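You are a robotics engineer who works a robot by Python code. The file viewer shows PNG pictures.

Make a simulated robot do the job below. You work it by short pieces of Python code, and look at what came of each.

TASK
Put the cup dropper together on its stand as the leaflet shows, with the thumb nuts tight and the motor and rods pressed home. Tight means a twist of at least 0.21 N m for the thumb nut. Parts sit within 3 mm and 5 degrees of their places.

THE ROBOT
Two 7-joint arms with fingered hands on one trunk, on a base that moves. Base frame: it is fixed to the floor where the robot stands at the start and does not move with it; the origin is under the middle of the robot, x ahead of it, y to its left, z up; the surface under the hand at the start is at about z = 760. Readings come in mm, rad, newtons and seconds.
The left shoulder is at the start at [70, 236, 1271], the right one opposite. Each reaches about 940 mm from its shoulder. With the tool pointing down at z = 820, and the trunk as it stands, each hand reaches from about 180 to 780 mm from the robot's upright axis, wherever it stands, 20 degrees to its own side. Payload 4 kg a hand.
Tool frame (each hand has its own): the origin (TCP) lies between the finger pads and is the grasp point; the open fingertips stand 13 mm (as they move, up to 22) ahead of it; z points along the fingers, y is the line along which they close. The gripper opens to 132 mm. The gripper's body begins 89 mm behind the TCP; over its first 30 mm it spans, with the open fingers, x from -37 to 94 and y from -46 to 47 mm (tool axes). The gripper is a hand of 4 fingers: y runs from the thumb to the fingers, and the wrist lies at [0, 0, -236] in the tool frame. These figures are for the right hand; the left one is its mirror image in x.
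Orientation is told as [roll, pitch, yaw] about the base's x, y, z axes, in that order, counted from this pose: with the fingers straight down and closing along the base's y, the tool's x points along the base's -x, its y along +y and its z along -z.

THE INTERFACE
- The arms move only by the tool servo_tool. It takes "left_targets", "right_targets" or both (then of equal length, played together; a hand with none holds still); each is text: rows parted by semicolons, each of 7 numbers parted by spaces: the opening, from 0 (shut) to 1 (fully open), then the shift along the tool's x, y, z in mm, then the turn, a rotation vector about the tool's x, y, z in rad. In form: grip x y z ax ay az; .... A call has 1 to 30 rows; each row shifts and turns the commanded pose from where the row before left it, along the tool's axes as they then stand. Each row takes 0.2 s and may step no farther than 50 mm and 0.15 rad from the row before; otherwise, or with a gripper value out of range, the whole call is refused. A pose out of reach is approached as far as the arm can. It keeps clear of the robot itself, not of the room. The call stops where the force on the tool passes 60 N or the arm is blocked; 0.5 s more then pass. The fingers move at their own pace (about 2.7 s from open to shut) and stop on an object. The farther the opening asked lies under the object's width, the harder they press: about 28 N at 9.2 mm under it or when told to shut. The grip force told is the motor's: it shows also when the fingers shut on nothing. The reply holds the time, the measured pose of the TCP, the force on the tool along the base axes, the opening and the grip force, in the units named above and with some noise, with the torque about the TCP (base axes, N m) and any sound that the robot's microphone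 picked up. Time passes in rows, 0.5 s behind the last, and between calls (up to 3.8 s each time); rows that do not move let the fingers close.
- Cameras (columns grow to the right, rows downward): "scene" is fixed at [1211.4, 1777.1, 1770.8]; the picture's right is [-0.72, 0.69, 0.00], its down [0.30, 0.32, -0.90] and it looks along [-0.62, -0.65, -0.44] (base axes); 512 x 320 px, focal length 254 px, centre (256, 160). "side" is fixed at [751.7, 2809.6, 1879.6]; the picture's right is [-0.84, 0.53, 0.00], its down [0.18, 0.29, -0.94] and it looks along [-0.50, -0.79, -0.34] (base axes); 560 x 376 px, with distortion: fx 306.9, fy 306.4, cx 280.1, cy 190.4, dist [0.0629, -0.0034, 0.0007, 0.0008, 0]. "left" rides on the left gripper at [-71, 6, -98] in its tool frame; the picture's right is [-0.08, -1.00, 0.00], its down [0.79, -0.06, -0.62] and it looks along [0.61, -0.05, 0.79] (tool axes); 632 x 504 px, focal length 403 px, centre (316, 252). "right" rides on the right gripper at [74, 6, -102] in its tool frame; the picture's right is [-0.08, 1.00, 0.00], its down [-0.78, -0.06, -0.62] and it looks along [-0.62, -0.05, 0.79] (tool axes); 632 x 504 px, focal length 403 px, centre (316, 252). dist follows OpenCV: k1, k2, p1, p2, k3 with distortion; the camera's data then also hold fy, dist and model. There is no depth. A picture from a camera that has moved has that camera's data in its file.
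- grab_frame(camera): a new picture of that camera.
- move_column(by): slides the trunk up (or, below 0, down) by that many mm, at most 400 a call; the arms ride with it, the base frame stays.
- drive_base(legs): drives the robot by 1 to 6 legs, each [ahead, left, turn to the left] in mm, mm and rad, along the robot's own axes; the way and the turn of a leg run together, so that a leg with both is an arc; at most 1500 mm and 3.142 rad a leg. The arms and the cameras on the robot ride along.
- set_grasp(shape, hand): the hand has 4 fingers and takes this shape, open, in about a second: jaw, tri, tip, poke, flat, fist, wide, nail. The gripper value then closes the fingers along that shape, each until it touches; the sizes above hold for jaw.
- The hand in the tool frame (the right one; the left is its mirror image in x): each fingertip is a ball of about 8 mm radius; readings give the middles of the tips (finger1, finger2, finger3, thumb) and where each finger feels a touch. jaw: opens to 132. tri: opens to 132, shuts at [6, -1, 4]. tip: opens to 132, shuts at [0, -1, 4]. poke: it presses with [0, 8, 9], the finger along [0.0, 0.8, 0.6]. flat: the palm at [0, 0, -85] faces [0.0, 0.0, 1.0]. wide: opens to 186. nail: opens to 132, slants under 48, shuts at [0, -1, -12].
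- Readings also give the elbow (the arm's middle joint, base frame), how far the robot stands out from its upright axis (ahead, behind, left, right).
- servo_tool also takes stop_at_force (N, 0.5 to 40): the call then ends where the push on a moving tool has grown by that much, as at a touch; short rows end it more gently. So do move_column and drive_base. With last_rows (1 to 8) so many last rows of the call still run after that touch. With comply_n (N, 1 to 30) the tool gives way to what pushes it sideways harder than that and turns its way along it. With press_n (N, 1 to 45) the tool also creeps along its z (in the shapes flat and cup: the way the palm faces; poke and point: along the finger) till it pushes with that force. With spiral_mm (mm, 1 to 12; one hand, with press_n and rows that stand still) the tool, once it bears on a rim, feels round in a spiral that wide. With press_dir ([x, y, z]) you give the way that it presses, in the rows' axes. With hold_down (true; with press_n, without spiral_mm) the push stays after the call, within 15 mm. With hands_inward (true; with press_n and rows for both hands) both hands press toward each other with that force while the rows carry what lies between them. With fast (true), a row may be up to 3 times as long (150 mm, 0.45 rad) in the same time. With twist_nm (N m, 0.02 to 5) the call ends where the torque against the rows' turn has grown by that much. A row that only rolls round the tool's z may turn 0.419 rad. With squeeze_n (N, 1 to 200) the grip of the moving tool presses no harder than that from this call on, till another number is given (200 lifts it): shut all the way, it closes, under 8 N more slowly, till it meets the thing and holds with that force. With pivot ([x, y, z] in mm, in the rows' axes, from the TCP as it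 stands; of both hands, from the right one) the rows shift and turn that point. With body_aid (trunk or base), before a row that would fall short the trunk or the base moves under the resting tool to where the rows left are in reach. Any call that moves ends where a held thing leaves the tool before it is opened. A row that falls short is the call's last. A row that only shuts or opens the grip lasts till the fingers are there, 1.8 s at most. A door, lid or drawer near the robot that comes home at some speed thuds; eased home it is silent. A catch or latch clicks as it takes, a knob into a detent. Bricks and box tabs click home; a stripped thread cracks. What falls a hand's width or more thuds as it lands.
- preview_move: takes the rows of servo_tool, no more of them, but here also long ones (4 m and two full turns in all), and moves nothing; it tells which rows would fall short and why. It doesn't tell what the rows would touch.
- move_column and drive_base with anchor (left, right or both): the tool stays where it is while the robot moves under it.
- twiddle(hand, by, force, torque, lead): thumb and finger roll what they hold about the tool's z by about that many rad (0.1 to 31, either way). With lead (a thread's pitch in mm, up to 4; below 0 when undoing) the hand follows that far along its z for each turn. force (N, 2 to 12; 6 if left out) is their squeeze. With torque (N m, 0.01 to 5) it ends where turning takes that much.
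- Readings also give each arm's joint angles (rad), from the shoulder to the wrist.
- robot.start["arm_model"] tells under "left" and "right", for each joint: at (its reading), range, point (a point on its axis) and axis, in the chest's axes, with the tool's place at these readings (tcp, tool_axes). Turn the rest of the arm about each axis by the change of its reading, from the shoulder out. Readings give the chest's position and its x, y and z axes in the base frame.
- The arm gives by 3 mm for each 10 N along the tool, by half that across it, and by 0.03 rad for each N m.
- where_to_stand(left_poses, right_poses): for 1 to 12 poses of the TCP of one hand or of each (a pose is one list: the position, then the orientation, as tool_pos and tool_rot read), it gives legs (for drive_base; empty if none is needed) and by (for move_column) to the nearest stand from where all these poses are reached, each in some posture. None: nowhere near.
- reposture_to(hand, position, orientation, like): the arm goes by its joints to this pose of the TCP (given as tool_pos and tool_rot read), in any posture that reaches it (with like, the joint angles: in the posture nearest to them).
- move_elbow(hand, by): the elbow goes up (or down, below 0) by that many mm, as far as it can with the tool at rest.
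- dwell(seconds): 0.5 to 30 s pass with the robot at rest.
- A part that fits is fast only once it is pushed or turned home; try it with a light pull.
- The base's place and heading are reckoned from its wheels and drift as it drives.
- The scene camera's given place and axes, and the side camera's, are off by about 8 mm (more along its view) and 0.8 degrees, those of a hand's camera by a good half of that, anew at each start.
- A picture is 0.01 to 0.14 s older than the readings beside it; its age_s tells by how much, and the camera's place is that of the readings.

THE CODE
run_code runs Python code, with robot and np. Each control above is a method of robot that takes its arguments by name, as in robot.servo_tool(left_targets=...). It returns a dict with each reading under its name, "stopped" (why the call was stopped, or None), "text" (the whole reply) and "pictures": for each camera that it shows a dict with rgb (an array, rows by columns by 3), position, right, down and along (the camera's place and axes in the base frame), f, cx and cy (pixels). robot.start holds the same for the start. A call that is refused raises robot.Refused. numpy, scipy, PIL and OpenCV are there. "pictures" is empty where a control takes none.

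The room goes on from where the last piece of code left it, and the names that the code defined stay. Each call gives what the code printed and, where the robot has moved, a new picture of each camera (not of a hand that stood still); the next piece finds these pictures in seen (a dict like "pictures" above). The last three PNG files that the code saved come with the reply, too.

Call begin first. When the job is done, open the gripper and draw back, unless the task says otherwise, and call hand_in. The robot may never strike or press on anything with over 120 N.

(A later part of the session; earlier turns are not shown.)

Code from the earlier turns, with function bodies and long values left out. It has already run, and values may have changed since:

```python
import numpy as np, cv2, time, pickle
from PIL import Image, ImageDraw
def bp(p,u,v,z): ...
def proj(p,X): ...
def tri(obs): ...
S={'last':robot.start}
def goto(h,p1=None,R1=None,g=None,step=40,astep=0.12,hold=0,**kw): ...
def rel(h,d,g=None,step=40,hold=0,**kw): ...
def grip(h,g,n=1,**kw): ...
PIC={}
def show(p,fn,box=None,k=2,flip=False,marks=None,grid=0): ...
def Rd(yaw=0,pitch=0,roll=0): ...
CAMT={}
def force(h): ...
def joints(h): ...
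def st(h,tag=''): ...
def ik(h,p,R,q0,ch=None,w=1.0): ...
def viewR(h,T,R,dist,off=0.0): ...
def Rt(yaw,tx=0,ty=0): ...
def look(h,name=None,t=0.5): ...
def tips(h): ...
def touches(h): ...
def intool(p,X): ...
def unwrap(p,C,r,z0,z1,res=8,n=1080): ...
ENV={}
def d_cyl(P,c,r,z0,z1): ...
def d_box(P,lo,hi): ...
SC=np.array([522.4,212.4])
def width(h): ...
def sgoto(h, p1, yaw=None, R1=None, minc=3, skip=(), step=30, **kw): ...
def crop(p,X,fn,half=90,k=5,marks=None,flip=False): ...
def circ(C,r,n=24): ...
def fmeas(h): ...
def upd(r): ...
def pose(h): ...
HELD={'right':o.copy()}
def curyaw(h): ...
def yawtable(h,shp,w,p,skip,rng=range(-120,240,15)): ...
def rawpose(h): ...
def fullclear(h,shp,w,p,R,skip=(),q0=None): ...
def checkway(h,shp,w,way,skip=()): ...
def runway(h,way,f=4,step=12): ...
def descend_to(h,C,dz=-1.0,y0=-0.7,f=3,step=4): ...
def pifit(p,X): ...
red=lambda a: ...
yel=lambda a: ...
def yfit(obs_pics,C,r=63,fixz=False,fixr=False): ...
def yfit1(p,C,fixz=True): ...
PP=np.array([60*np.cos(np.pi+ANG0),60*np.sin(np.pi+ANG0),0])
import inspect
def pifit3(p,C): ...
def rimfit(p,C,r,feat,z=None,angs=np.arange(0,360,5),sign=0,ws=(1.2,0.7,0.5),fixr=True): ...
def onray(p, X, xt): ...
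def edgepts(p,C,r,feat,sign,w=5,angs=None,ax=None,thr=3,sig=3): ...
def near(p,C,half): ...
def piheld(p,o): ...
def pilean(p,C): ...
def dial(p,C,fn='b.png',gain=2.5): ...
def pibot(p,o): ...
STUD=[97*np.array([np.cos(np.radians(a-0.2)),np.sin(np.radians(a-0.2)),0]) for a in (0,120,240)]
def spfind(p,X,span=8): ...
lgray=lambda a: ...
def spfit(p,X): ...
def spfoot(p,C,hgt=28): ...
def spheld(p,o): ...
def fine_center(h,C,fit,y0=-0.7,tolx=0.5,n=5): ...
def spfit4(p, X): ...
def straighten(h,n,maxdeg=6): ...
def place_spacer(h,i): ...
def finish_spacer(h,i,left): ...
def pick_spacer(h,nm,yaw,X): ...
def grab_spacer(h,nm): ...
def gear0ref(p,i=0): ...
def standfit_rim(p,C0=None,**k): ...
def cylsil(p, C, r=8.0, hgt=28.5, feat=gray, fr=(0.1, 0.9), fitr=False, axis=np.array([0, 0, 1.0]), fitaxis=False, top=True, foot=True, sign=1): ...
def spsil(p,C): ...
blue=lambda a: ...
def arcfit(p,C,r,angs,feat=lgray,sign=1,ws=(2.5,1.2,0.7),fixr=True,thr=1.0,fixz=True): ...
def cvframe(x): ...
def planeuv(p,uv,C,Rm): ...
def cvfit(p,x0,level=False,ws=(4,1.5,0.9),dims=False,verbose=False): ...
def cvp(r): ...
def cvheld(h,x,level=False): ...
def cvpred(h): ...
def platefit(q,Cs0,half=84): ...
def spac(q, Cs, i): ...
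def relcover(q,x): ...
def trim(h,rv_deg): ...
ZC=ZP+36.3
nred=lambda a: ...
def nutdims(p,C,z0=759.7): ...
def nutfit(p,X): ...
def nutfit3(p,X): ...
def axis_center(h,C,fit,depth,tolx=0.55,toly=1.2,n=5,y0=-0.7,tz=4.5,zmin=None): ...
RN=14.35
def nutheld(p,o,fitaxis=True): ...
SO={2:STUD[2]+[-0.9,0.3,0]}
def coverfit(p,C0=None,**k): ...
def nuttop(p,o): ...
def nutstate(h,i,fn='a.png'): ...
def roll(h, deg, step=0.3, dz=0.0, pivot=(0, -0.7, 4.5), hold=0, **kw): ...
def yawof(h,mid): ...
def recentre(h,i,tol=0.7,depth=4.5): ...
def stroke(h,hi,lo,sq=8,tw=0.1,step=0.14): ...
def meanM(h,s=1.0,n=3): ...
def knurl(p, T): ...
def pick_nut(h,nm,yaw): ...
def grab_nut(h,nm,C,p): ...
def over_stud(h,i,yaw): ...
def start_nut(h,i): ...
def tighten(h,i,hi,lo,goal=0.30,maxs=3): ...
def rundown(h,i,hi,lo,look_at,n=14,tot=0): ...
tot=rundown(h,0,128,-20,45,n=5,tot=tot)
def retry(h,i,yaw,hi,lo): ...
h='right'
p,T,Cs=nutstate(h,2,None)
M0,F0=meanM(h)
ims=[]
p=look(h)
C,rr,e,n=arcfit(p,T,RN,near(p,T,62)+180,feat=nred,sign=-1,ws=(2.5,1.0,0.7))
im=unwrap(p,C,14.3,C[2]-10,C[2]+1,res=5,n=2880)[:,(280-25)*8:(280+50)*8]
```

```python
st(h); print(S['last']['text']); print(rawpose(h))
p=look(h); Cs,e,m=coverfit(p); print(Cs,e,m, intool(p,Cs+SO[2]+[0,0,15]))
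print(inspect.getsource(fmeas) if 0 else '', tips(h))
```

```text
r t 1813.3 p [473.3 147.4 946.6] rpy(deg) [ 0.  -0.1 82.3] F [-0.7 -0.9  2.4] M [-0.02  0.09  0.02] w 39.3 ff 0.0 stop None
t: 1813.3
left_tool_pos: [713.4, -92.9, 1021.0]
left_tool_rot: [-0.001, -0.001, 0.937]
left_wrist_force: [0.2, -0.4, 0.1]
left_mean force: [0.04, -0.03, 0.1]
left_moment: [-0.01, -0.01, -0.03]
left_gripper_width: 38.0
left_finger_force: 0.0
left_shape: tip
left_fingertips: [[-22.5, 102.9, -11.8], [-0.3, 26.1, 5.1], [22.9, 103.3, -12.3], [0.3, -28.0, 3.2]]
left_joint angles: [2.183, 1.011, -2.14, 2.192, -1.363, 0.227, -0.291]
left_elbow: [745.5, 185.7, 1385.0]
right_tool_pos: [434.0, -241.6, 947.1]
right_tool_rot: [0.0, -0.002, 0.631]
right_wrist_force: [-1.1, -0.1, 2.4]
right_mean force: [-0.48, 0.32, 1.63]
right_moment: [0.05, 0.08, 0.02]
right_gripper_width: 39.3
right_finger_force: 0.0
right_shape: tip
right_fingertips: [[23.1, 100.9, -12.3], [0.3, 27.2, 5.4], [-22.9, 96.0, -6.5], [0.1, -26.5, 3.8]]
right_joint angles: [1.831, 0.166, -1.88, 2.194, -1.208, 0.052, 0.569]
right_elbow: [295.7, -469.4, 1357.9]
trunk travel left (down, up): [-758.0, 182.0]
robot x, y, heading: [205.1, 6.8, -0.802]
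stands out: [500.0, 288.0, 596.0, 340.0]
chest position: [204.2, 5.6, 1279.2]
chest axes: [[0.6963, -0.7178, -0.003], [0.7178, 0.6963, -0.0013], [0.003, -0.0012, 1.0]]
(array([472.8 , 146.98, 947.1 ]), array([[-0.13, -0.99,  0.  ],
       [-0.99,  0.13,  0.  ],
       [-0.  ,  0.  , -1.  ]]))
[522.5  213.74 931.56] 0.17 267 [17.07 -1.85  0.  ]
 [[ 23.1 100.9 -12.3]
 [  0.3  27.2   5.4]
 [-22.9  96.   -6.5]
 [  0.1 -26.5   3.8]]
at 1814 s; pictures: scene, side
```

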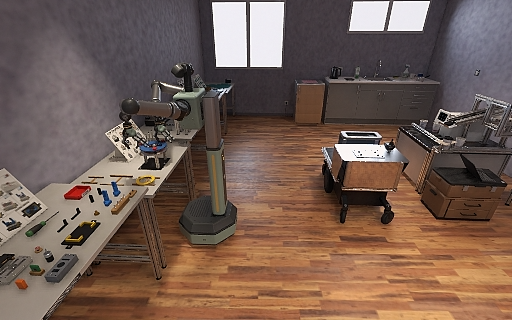

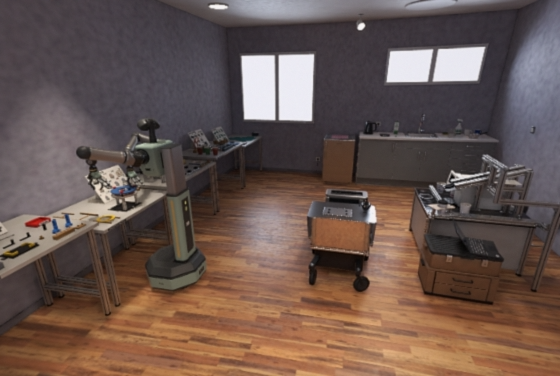

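```python
rel(h,[0,0,50],step=8); st(h); print(tips(h))
sgoto(h,[600,30,1010],60,step=25); grip(h,1.0,1)
for nm,yw,ty,T_,dist in (('rkA',0,-15,[721,-20,850],250),('rkB',45,-10,[721,10,830],230)):
    R=Rt(yw,0,ty); t=viewR(h,T_,R,dist,off=-0.15); print(t,fullclear(h,'tip',132,t,R))
    sgoto(h,t,R1=R,step=25); p=look(h,nm)
show(PIC['rkA'],'a.png',k=2,grid=40); show(PIC['rkB'],'b.png',k=2,grid=40)
```

```text
r t 1815.5 p [471.7 130.  995.1] rpy(deg) [-0.2 -0.2 82.3] F [ 0.1 -0.5 -0.2] M [ 0.01 -0.01 -0.02] w 38.6 ff 0.0 stop None
[[ 23.1 100.9 -12.3]
 [  0.3  27.2   5.4]
 [-22.9  96.   -6.5]
 [  0.1 -26.5   3.8]]
[643.38 -18.17 949.72] ((47.7, 'cover'), (242.2, 'cover'), np.float64(0.0), np.float64(0.33))
[680.71 -28.8  920.69] ((4.9, 'rod1'), (206.1, 'rod1'), np.float64(0.0), np.float64(0.37))
at 1825 s; pictures: scene, right, side, a.png, b.png
```

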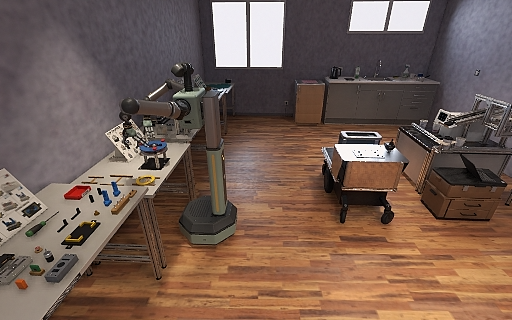

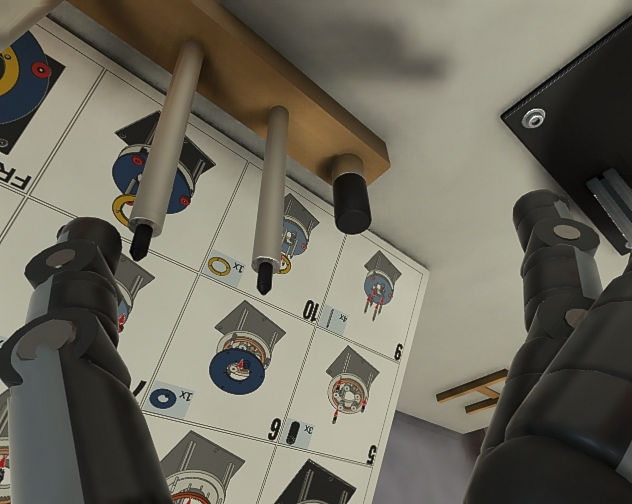

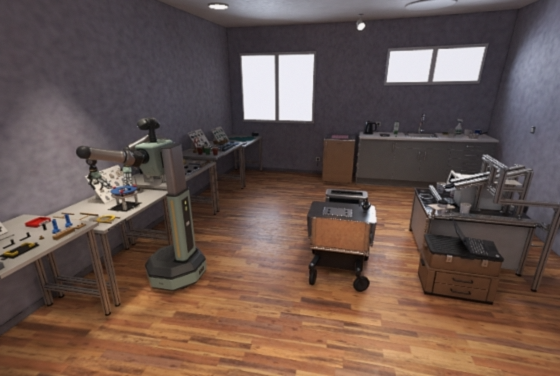

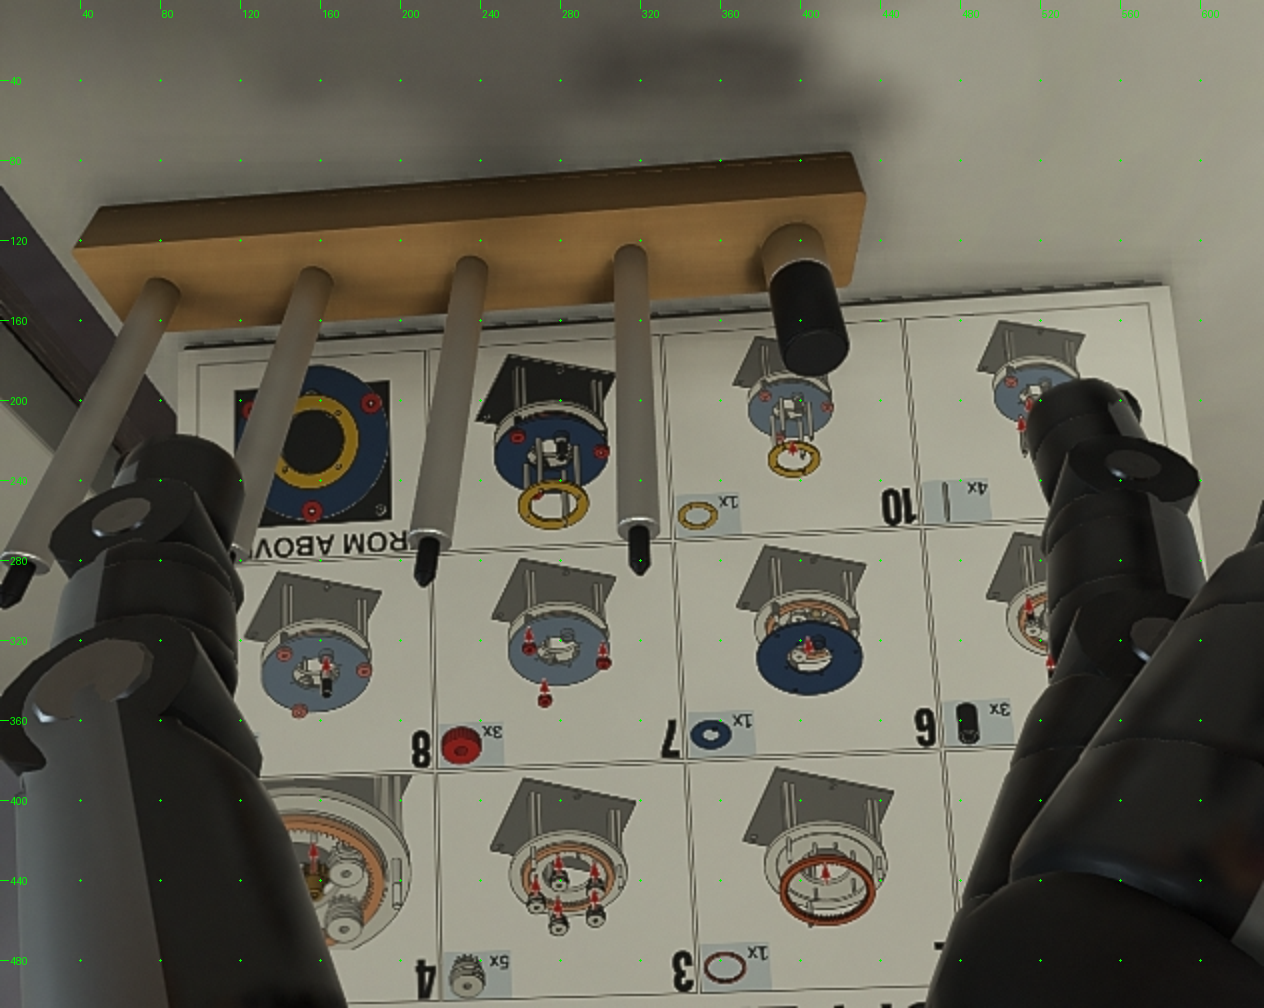

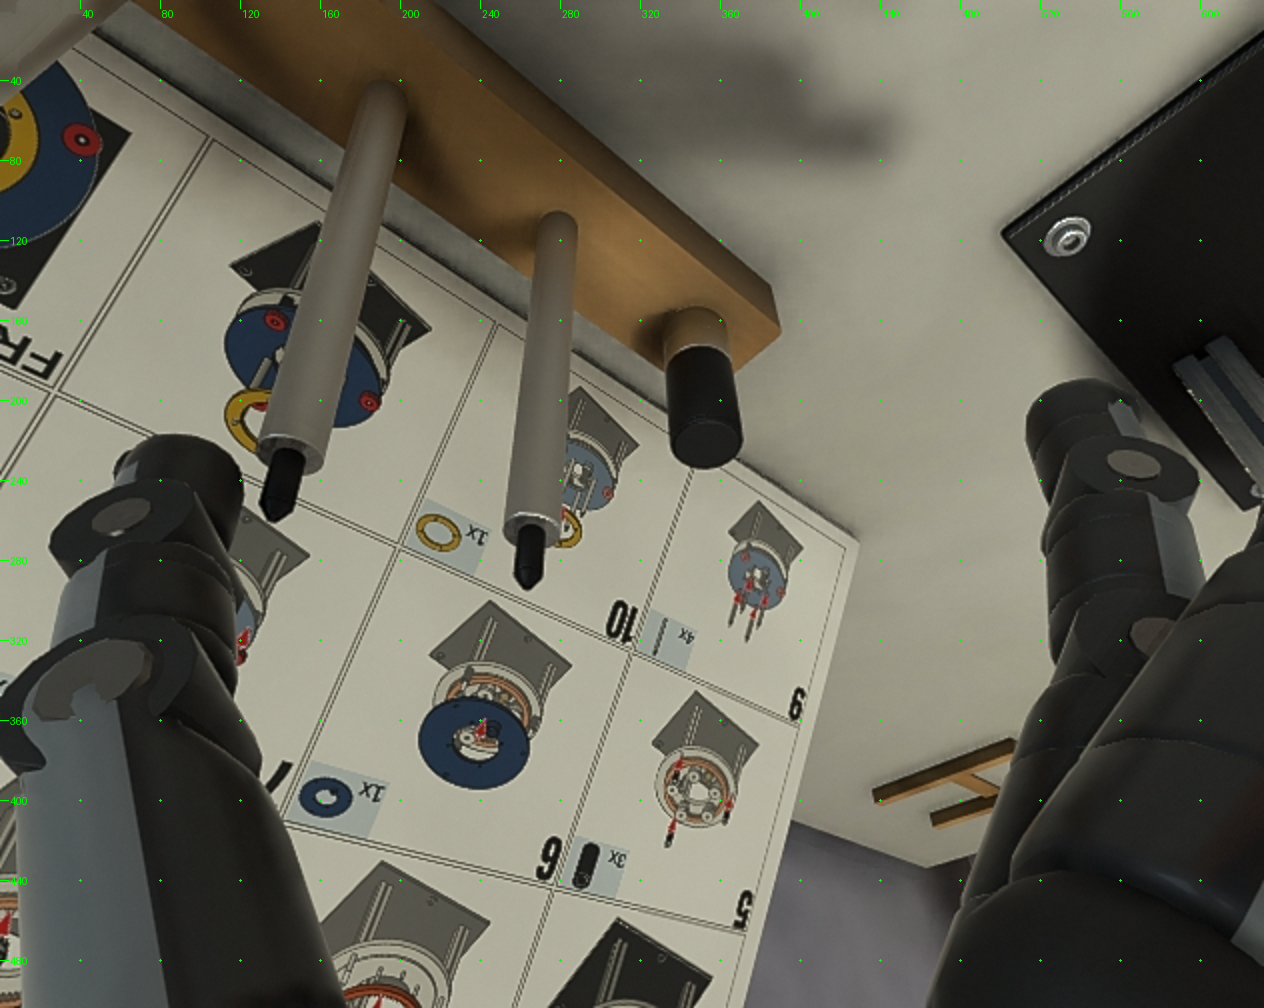

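```python
t,R=pose(h); goto(h,t+[-35,0,40],R,step=10)
A,B=PIC['rkA'],PIC['rkB']
print('motor',tri([(A,407.5,177),(B,353,222)]))
print('rod0 tip',tri([(A,320.5,287.5),(B,264,295)]),'sh',tri([(A,319,263.5),(B,266,265)]))
print('rod1 tip',tri([(A,212.5,293),(B,137,261)]),'sh',tri([(A,215.5,271.5),(B,145.5,227.5)]))
print('rack corner',tri([(A,432.5,96),(B,390.5,166)]))
for u,v in ((315,129),(236,134),(158,139),(81,145),(396.5,123)): print(bp(A,u,v,786))
crop(A,[721,38,820],'a.png',half=55,k=8); crop(A,[721,-15,905],'b.png',half=40,k=10)
print([k for k in PIC.keys()])
```

```text
motor (array([721.68,  36.71, 840.38]), [0.31, 0.31])
rod0 tip (array([722.04, -20.55, 918.8 ]), [0.0, 0.0]) sh (array([721.86, -20.93, 903.62]), [0.12, 0.12])
rod1 tip (array([709.76, -71.93, 931.35]), [4.62, 4.62]) sh (array([712.07, -72.75, 916.63]), [4.32, 4.32])
rack corner (array([702.57,  60.09, 784.39]), [0.02, 0.02])
[720.93 -21.1  786.  ]
[720.21 -78.61 786.  ]
[ 719.54 -136.27  786.  ]
[ 719.8  -194.59  786.  ]
[720.95  37.26 786.  ]
['w0', 'leaf0', 'leaf1', 'leaf2', 'sv0', 'sv1', 'back0', 'c0', 'cl0', 'cl1', 'cl2', 'cl3', 'cl4', 'cl5', 'cl6', 'cl7', 'ct0', 'ct2', 'cu0', 'cu1', 'cu2', 'cr0', 'cr1', 'cr2', 'cr3', 'cr4', 'cr5', 'cr6', 'cr7', 'cr8', 'cr9', 'cr10', 'st0', 'st1', 'st2', 'st3', 'rg0', 'rg1', 'rg2', 't', 'r1', 'r2', 'r3', 'r4', 'r5', 'r6', 'g0a', 'g0b', 'g0c', 'sh_tip_35', 'sh_tip_10', 'sh_tri_35', 'sh_tri_10', 'sh_nail_35', 'sh_nail_10', 'g0_h', 'g0_d', 'p3h', 'g1_h', 'g2_h', 'g3_h', 'g4_h', 'five1', 'col1', 'hand0', 'hand90', 'bk1', 'bk2', 'bk3', 'y1', 'pin1', 'pin2', 'pinheld', 'sp2', 'sp2b', 'sp1', 'sp1b', 'cvA', 'cvB', 'cvC', 'stR', 'cvR', 'n0', 'n0b', 'rkA', 'rkB']
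at 1826 s; pictures: scene, right, side, a.png, b.png
```

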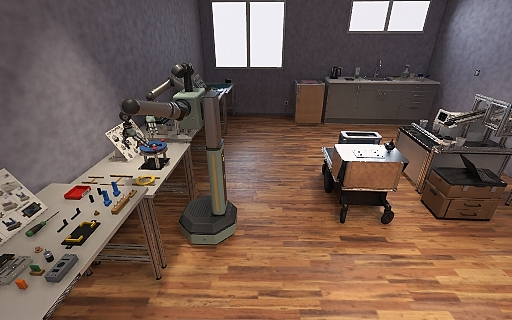

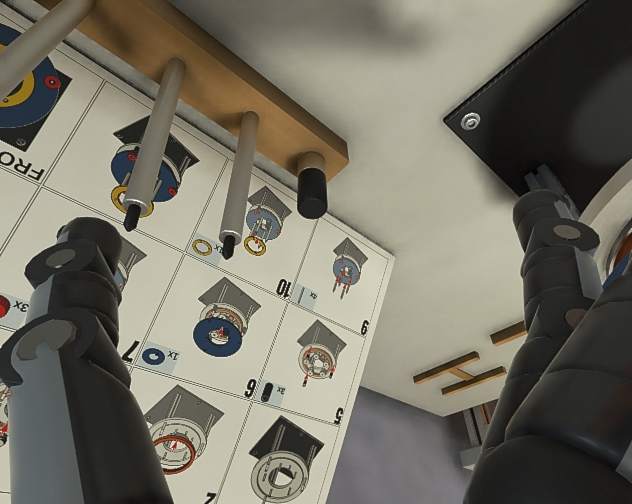

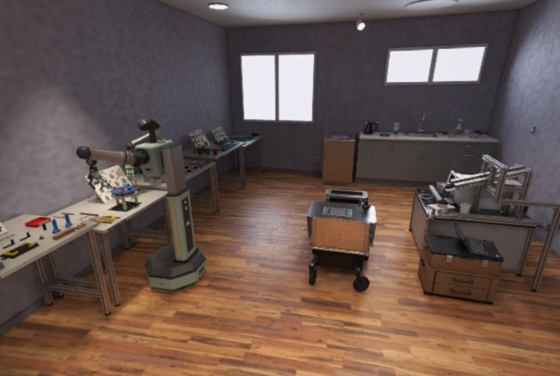

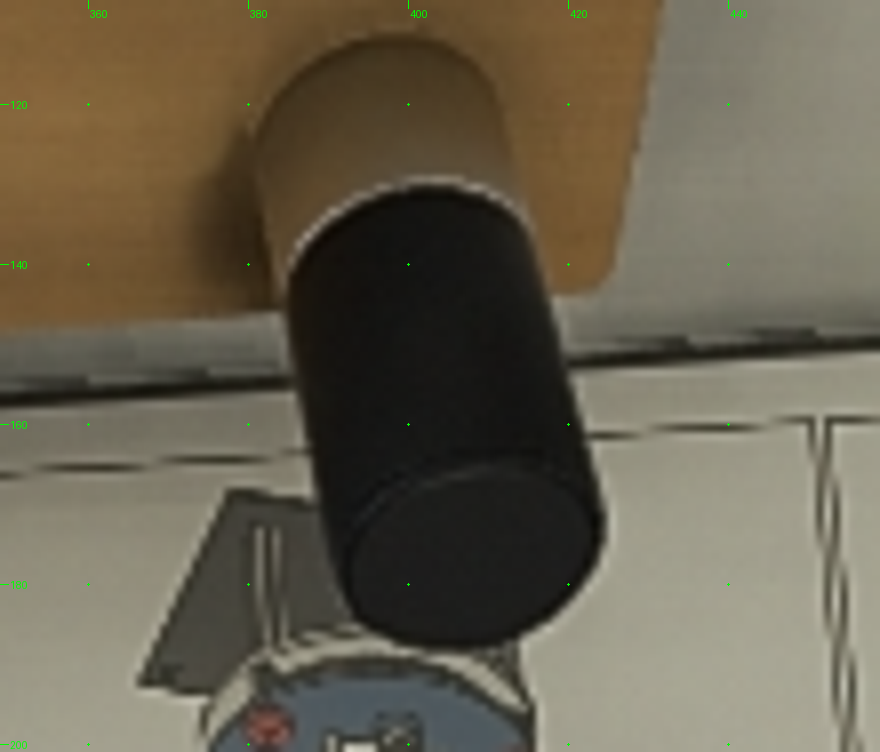

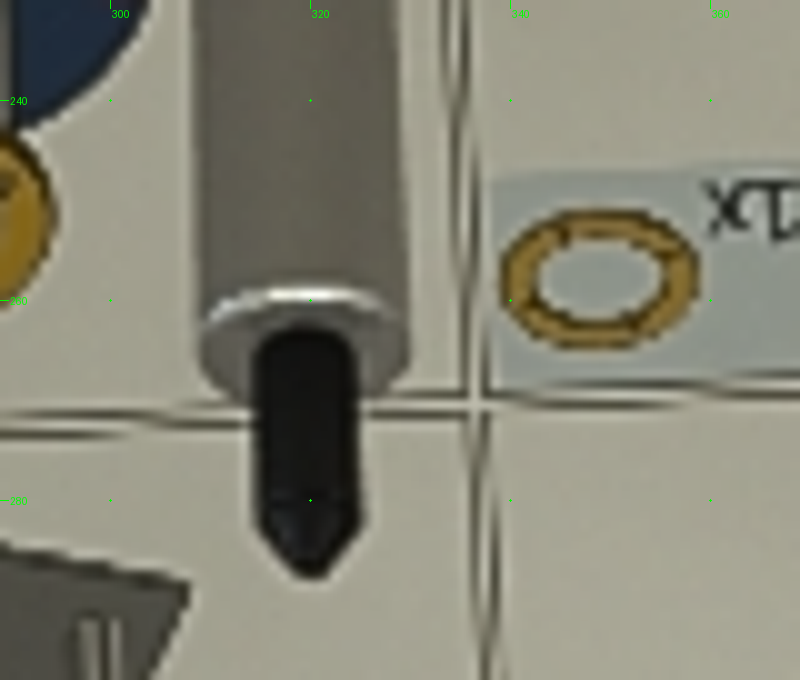

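```python
Cn=look(h,'rkC')
RODS=[np.array([721.5,-21.0]),np.array([721,-78.8]),np.array([720.4,-136.6]),np.array([720,-194.5])]
for i in range(4): ENV['rod%d'%i]=(d_cyl,RODS[i],7,760,921)
ENV['motor']=(d_cyl,(721.5,37),12.5,760,842); ENV['rack']=(d_box,(700,-222,760),(742,61,786))
ims=[]
for q in (A,B,Cn):
    mk=np.array([[*RODS[i],z] for i in (0,1) for z in (786,850,903.6,918.8)])
    show(q,'a.png',k=2,box=(80,0,380,320),marks=proj(q,mk)); ims.append(np.array(Image.open('a.png').convert('RGB')))
Image.fromarray(np.hstack(ims)).save('a.png'); print(force(h))
```

```text
[-0.01  0.28 -0.6 ]
at 1827 s; pictures: scene, side, a.png
```

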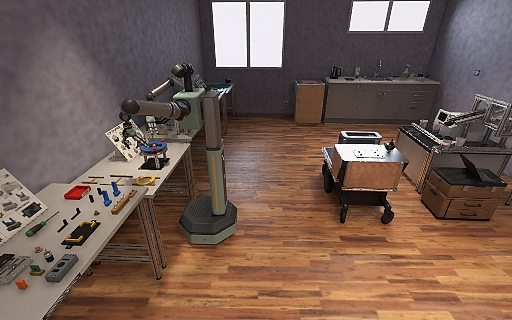

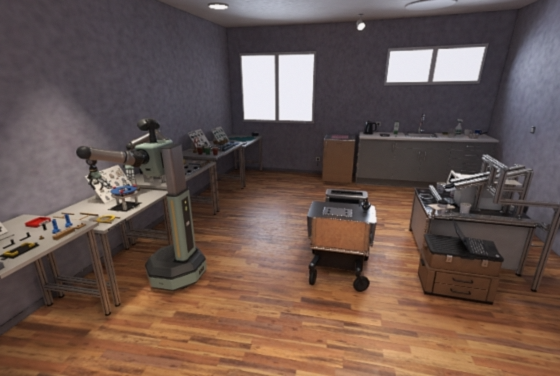

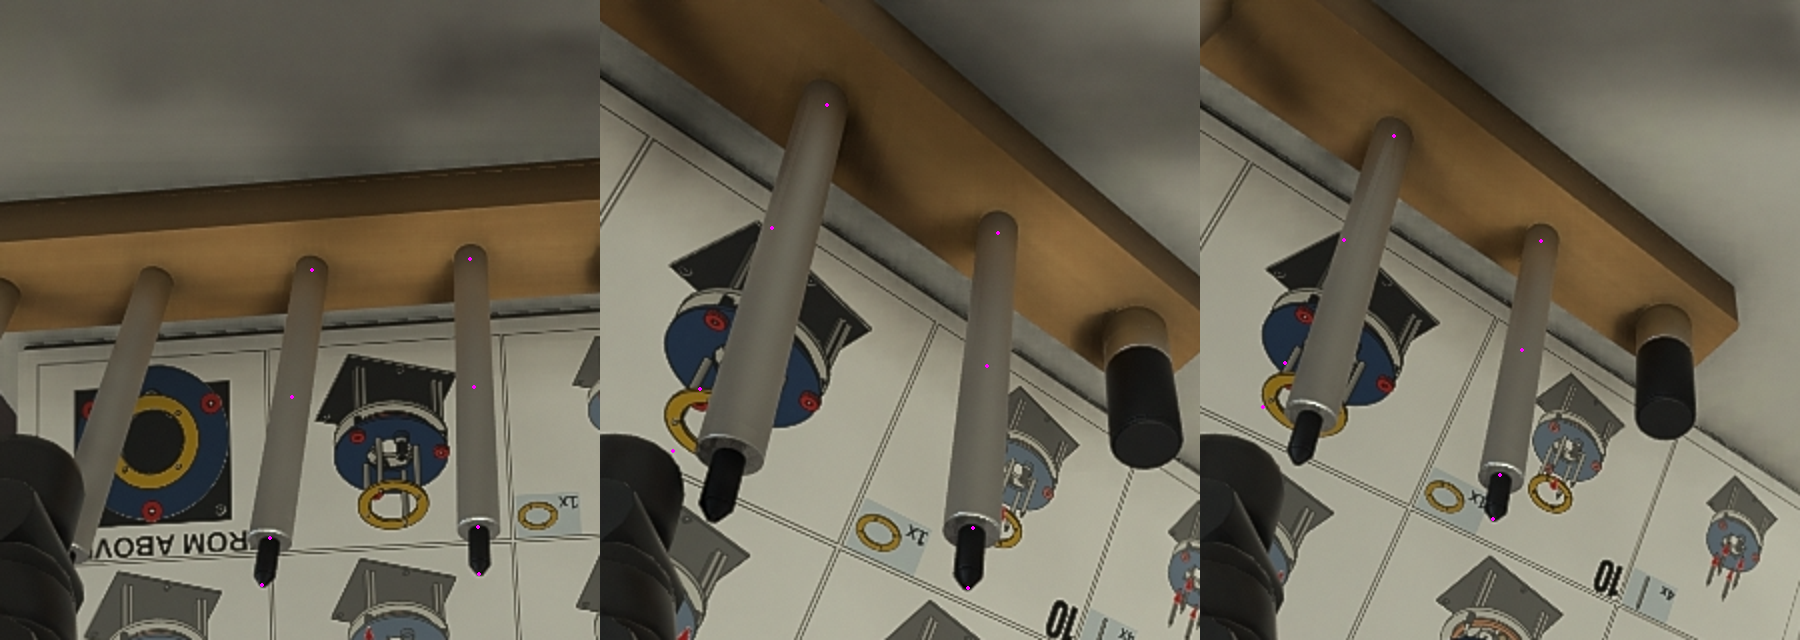

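```python
tp1=tri([(B,137,261),(Cn,80+(1298-1200)/2,463/2)]); sh1=tri([(B,145.5,227.5),(Cn,80+(1311-1200)/2,412/2)]); print(tp1,sh1)
def d_seg(P,a,b,r):
    a=np.array(a,float);b=np.array(b,float);s=np.clip(((P-a)@(b-a))/((b-a)@(b-a)),0,1); return np.linalg.norm(P-a-s[:,None]*(b-a),axis=1)-r
ENV['rod1']=(d_seg,(721,-78.8,786),tp1[0],8)
print(cylsil(A,[721.6,36.7,840.4],r=11,hgt=36,fitr=True,feat=lgray),cylsil(B,[721.6,36.7,840.4],r=11,hgt=36,fitr=True,feat=lgray))
for hh in ('left','right'): print(hh,yawtable(hh,'tip+',34,[721.5,37,832],('motor',),range(-120,290,15)))
print('place L',yawtable('left','tip+',24,[*(SC+PP[:2]),ZC+50],('boss',),range(-30,290,15)))
q=joints('left'); print(ik('left',np.array([721.5,37,832]),Rd(np.pi/2),q,w=3.0))
```

```text
(array([734.86, -66.29, 917.68]), [0.29, 0.29]) (array([726.83, -69.07, 908.71]), [0.33, 0.33])
(array([743.58,  42.8 , 816.97]), np.float64(11.920251807512782), array([0., 0., 1.]), 0.13, 72) (array([733.3 ,  50.7 , 820.99]), np.float64(11.90526252566513), array([0., 0., 1.]), 0.14, 75)
left [(-120, -9), (-105, -10), (-90, -9), (-75, -10), (-60, -9), (-45, 0), (-30, 9), (-15, -3), (0, -12), (15, -3), (30, 9), (45, 10), (60, 12), (75, 12), (90, 10), (105, 12), (120, 8), (135, 0), (150, -12), (165, -10), (180, -8), (195, -12), (210, -12), (225, 0), (240, -9), (255, -10), (270, -9), (285, -10)]
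right [(-120, -9), (-105, -10), (-90, -9), (-75, -10), (-60, -9), (-45, 0), (-30, 9), (-15, -3), (0, -12), (15, -3), (30, 9), (45, 10), (60, 12), (75, 15), (90, 14), (105, 12), (120, 8), (135, 0), (150, -12), (165, -10), (180, -8), (195, -12), (210, -12), (225, 0), (240, -9), (255, -10), (270, -9), (285, -10)]
place L [(-30, 19), (-15, 19), (0, 19), (15, 19), (30, 23), (45, 36), (60, 36), (75, 36), (90, 36), (105, 36), (120, 36), (135, 36), (150, 23), (165, 19), (180, 19), (195, 19), (210, 19), (225, 23), (240, 36), (255, 36), (270, 36), (285, 36)]
(array([ 1.51, -0.4 , -2.23,  0.65, -1.08,  0.45, -0.39]), np.float64(7.261830068552392))
at 1827 s; pictures: none, as the robot has not moved
```

```python
h='right'; R1=Rt(90,0,10)
sgoto(h,[640,20,1000],R1=R1,step=25); grip(h,36/132,1)
M_=np.array([721.6,36.8,840.4])
way=[pose(h),([721.6,37.5,1000],R1),([721.6,37.5,862],R1),([721.6,37.5,836],R1)]
checkway(h,'tip+',36,way,skip=('motor',))
runway(h,way[1:2],f=None,step=20); runway(h,way[2:3],f=3,step=8)
p=look(h,'mo1'); t_=arcfit(p,M_,11.3,near(p,M_,85)+180,fixr=False); print(t_)
for q in (A,B): print(arcfit(q,M_,11.3,near(q,M_,85)+180,fixr=False))
crop(p,M_-[0,0,20],'a.png',half=80,k=6,marks=circ(t_[0],t_[1],12))
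```

```text
[721.6, 37.5, 1000] (78.0, 'rod0') arm (251.4, 'leaflet') 0.0 [ 2.03  0.12 -2.27  1.42 -1.18  0.49 -0.36] 0.28
[721.6, 37.5, 862] (47.6, 'rod0') arm (160.9, 'rod0') 0.0 [ 1.69  0.12 -2.18  1.26 -1.19  0.22 -0.42] 0.28
[721.6, 37.5, 836] (30.3, 'rod0') arm (138.4, 'rod0') 0.0 [ 1.62  0.12 -2.16  1.21 -1.19  0.17 -0.46] 0.27
 r t 1833.0 p [721.4  36.7 999.7] rpy(deg) [-0.2 10.1 90.2] F [-0.1 -0.7 -0.1] M [ 0.03 -0.01 -0.03] w 36.2 ff 0.1 stop None
 r t 1838.9 p [722.8  37.7 862.1] rpy(deg) [-0.3 10.1 89.7] F [-0.1 -0.1 -0.2] M [-0.03  0.01 -0.03] w 36.2 ff 0.0 stop None
(array([719.7 ,  36.31, 840.4 ]), np.float64(10.307348618470101), np.float64(0.03580646195515058), 43)
(array([721.87,  36.98, 840.4 ]), np.float64(10.206637379910367), np.float64(0.10622266258581803), 43)
(array([721.27,  36.69, 840.4 ]), np.float64(10.354452708287695), np.float64(0.07701466426649795), 43)
at 1839 s; pictures: scene, right, side, a.png
```

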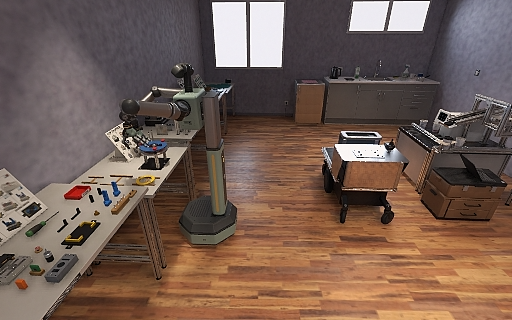

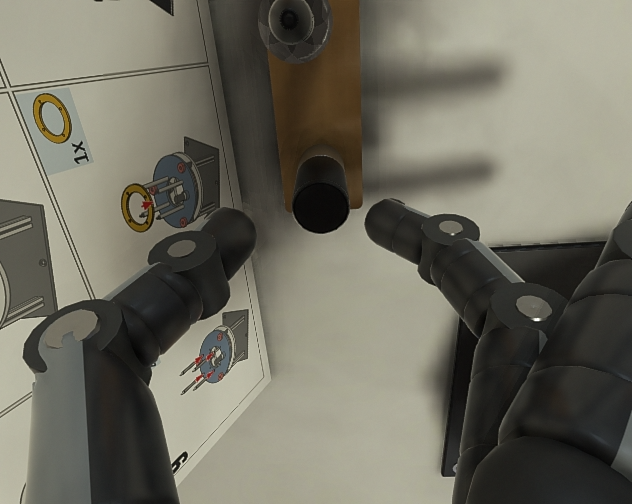

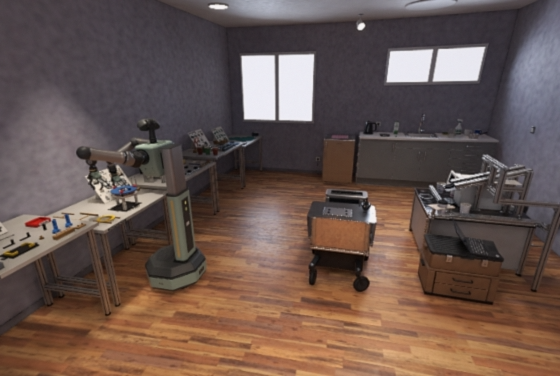

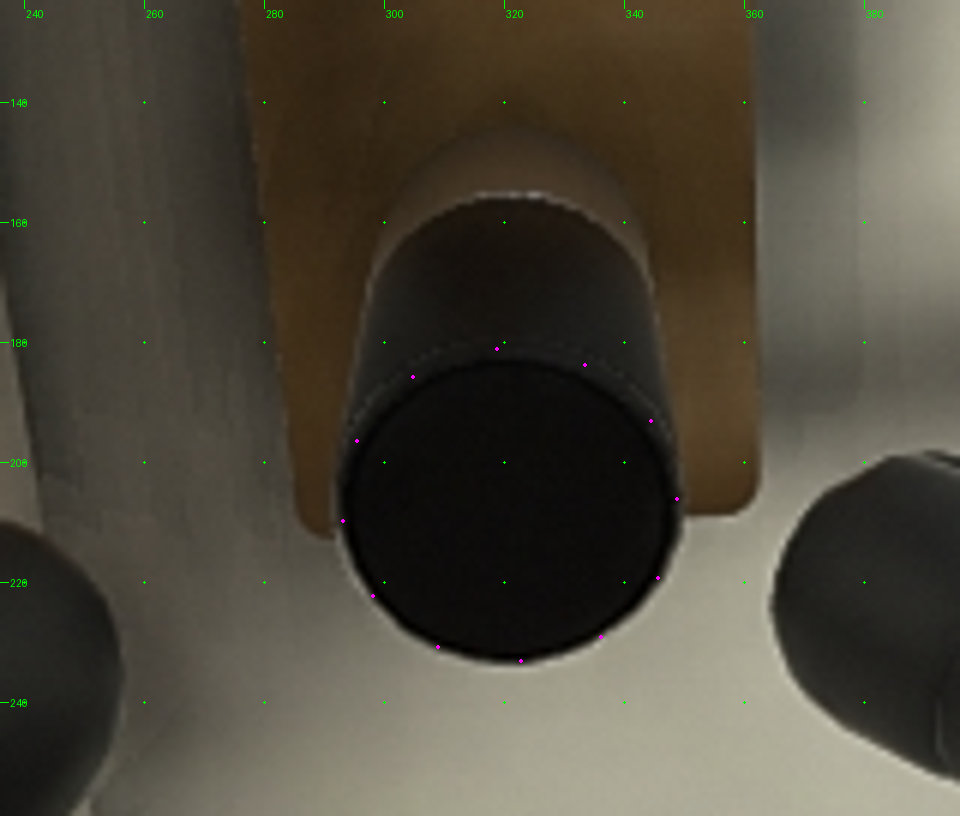

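```python
def mofit(p,C):
    C,rr,e,n=arcfit(p,C,10.3,near(p,C,80)+180); r_=arcfit(p,C,10.3,near(p,C,95)+180,fixr=False,ws=(0.8,))[1]; return C,(round(e,2),round(r_,2))
C=t_[0]; descend_to(h,C,dz=8); p=look(h); C,e=mofit(p,C); print(C,e)
descend_to(h,C,dz=-3.5,step=2); p,C=axis_center(h,C,mofit,8.0); st(h); o0=intool(p,C); print(o0)
crop(p,C,'a.png',half=110,k=4,marks=circ(C,10.3,12))
```

```text
[720.18  36.14 840.4 ] (np.float64(0.04), np.float64(10.39))
  C [721.39  36.76 840.4 ] off [-0.54 -1.54 -0.09] dz -0.3 (np.float64(0.04), np.float64(10.48))
  C [720.62  37.48 840.4 ] off [-0.88  0.17 -0.16] dz -0.3 (np.float64(0.05), np.float64(10.52))
  C [720.61  38.04 840.4 ] off [-0.68  0.04 -0.12] dz -0.0 (np.float64(0.04), np.float64(10.49))
  C [721.25  37.78 840.4 ] off [ 0.1  -0.8   0.02] dz -0.4 (np.float64(0.03), np.float64(10.54))
 r t 1847.6 p [719.7  38.7 837.2] rpy(deg) [-0.2 10.  89.8] F [-0.4  0.1  0.2] M [-0.    0.01 -0.07] w 36.2 ff 0.1 stop None
[ 1.43 -1.52 -3.  ]
at 1848 s; pictures: scene, right, side, a.png
```

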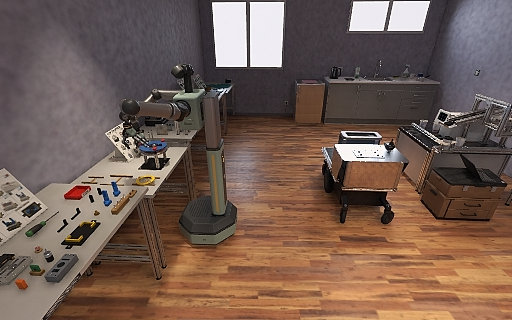

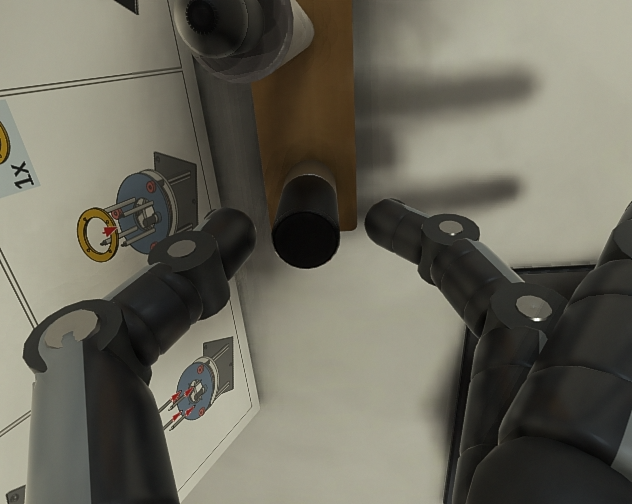

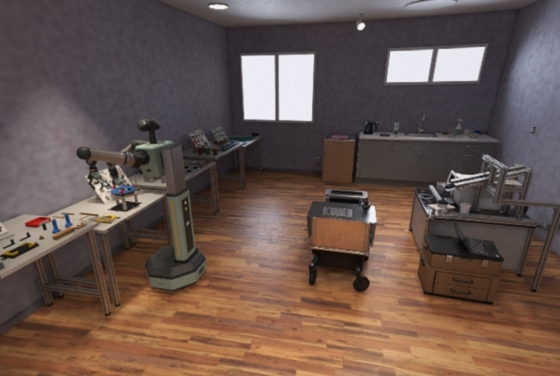

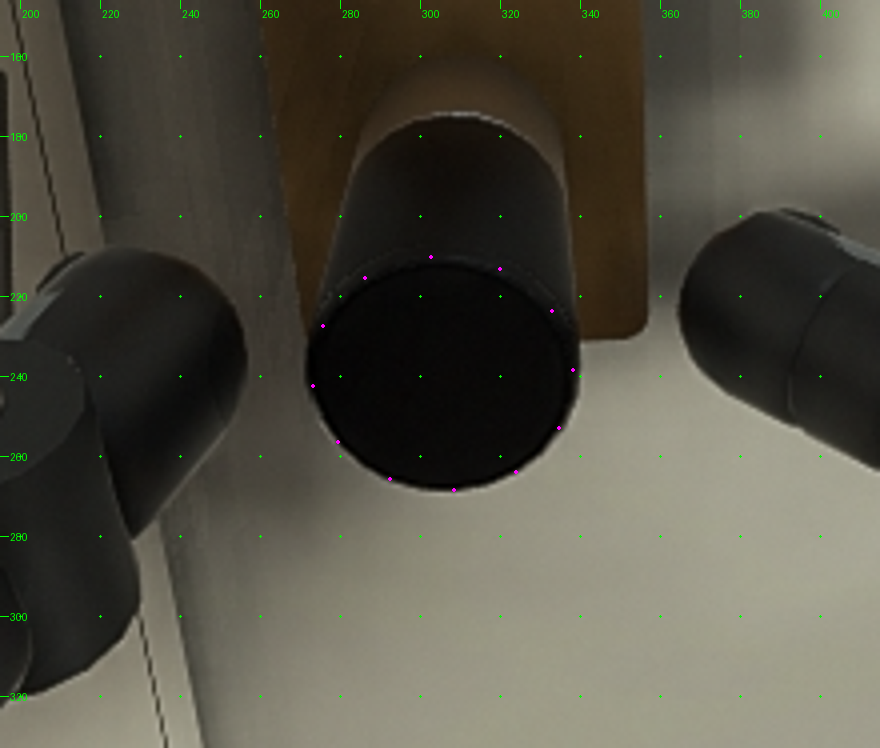

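```python
rel(h,[0.6,-0.9,0],hold=1)
def meantouch(h,n=5):
    T_=[];P_=[]
    for i in range(n):
        upd(robot.dwell(seconds=0.5)); tc=touches(h); T_.append([tc[1],tc[3]]); P_.append(tips(h)[[1,3]])
    return np.mean(T_,0).round(1).tolist(),np.mean(P_,0).round(1).tolist()
grip(h,0.06,4,squeeze_n=10); print(meantouch(h),width(h),force(h))
p=look(h); C,e=mofit(p,C); print(C,e,intool(p,C)); crop(p,C,'a.png',half=110,k=4,marks=circ(C,10.3,12))
```

```text
([[-0.1, 10.0, 4.9], [0.8, -12.2, 2.7]], [[-0.0, 15.1, 4.8], [0.3, -18.8, 2.8]]) 17.8 [ 0.2   0.64 -0.3 ]
[721.17  37.54 840.4 ] (np.float64(0.06), np.float64(10.75)) [ 0.81 -0.83 -3.62]
at 1853 s; pictures: scene, right, side, a.png
```

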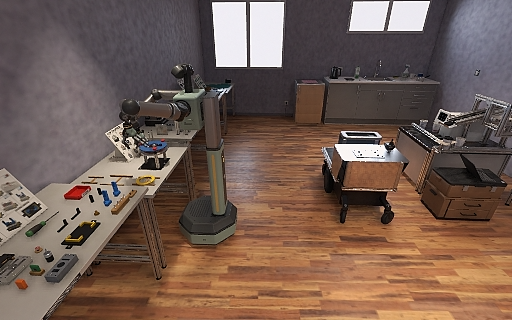

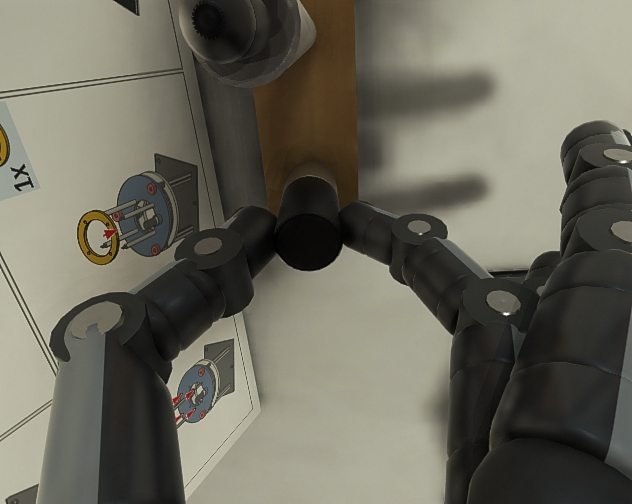

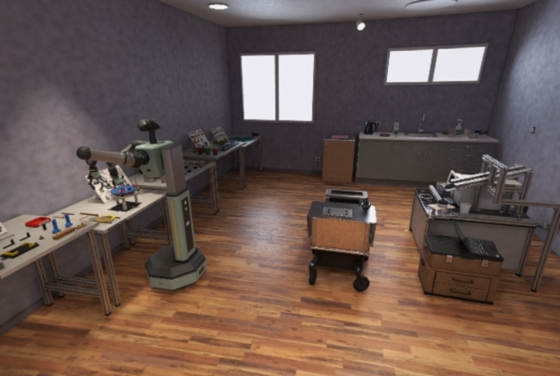

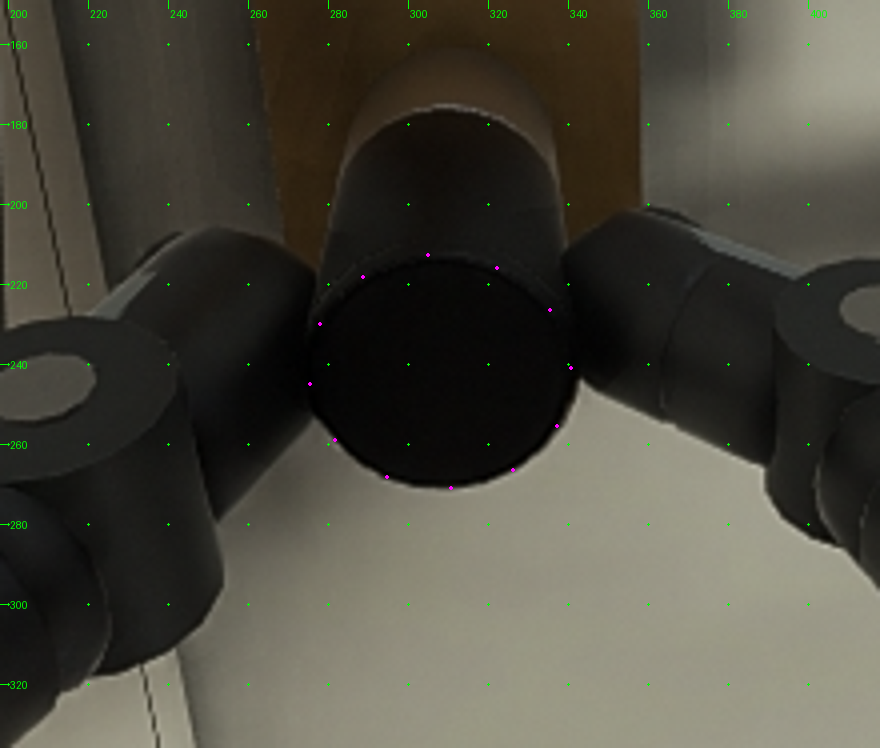

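```python
HELD[h]=np.array([1.6,-1.0,-4.5]); PIC['mo_ref']=p
r=rel(h,[0,0,40],step=4,stop_at_force=6); st(h); print(touches(h))
ENV.pop('motor')
r=rel(h,[0,0,170],step=15); 
Bx=SC+PP[:2]
sgoto(h,[Bx[0],Bx[1],1040],R1=R1,step=20); st(h)
g='left'; grip(g,1.0,1)
for yw,ty in ((90,25),(60,30)):
    R=Rt(yw,0,ty); t=viewR(g,[Bx[0],Bx[1],975],R,230,off=-0.1); print(yw,ty,t,t+R@CAMT[g][0],fullclear(g,'tip',132,t,R))
p=look(h); show(p,'a.png',k=2)
```

```text
r t 1855.6 p [720.5  37.8 876.6] rpy(deg) [-0.1 10.  89.7] F [ 0.1  0.5 -0.8] M [-0.01 -0.01  0.03] w 17.9 ff 9.8 stop None
[None, [0.1, 10.1, 5.2], None, [0.4, -12.6, 2.9]]
 r t 1862.1 p [ 457.6  210.7 1039.5] rpy(deg) [ 0.1 10.  90.4] F [ 0.9 -0.4 -0.4] M [0.03 0.01 0.02] w 17.8 ff 9.9 stop None
90 25 [ 457.1   301.53 1040.83] [ 452.9   406.23 1098.78] ((89.5, 'nut1'), (282.3, 'nut1'), np.float64(12.8), np.float64(0.0))
60 30 [ 504.97  296.94 1032.83] [ 556.01  393.74 1081.43] ((78.6, 'nut1'), (277.4, 'nut1'), np.float64(0.0), np.float64(0.32))
at 1865 s; pictures: scene, right, left, side, a.png
```

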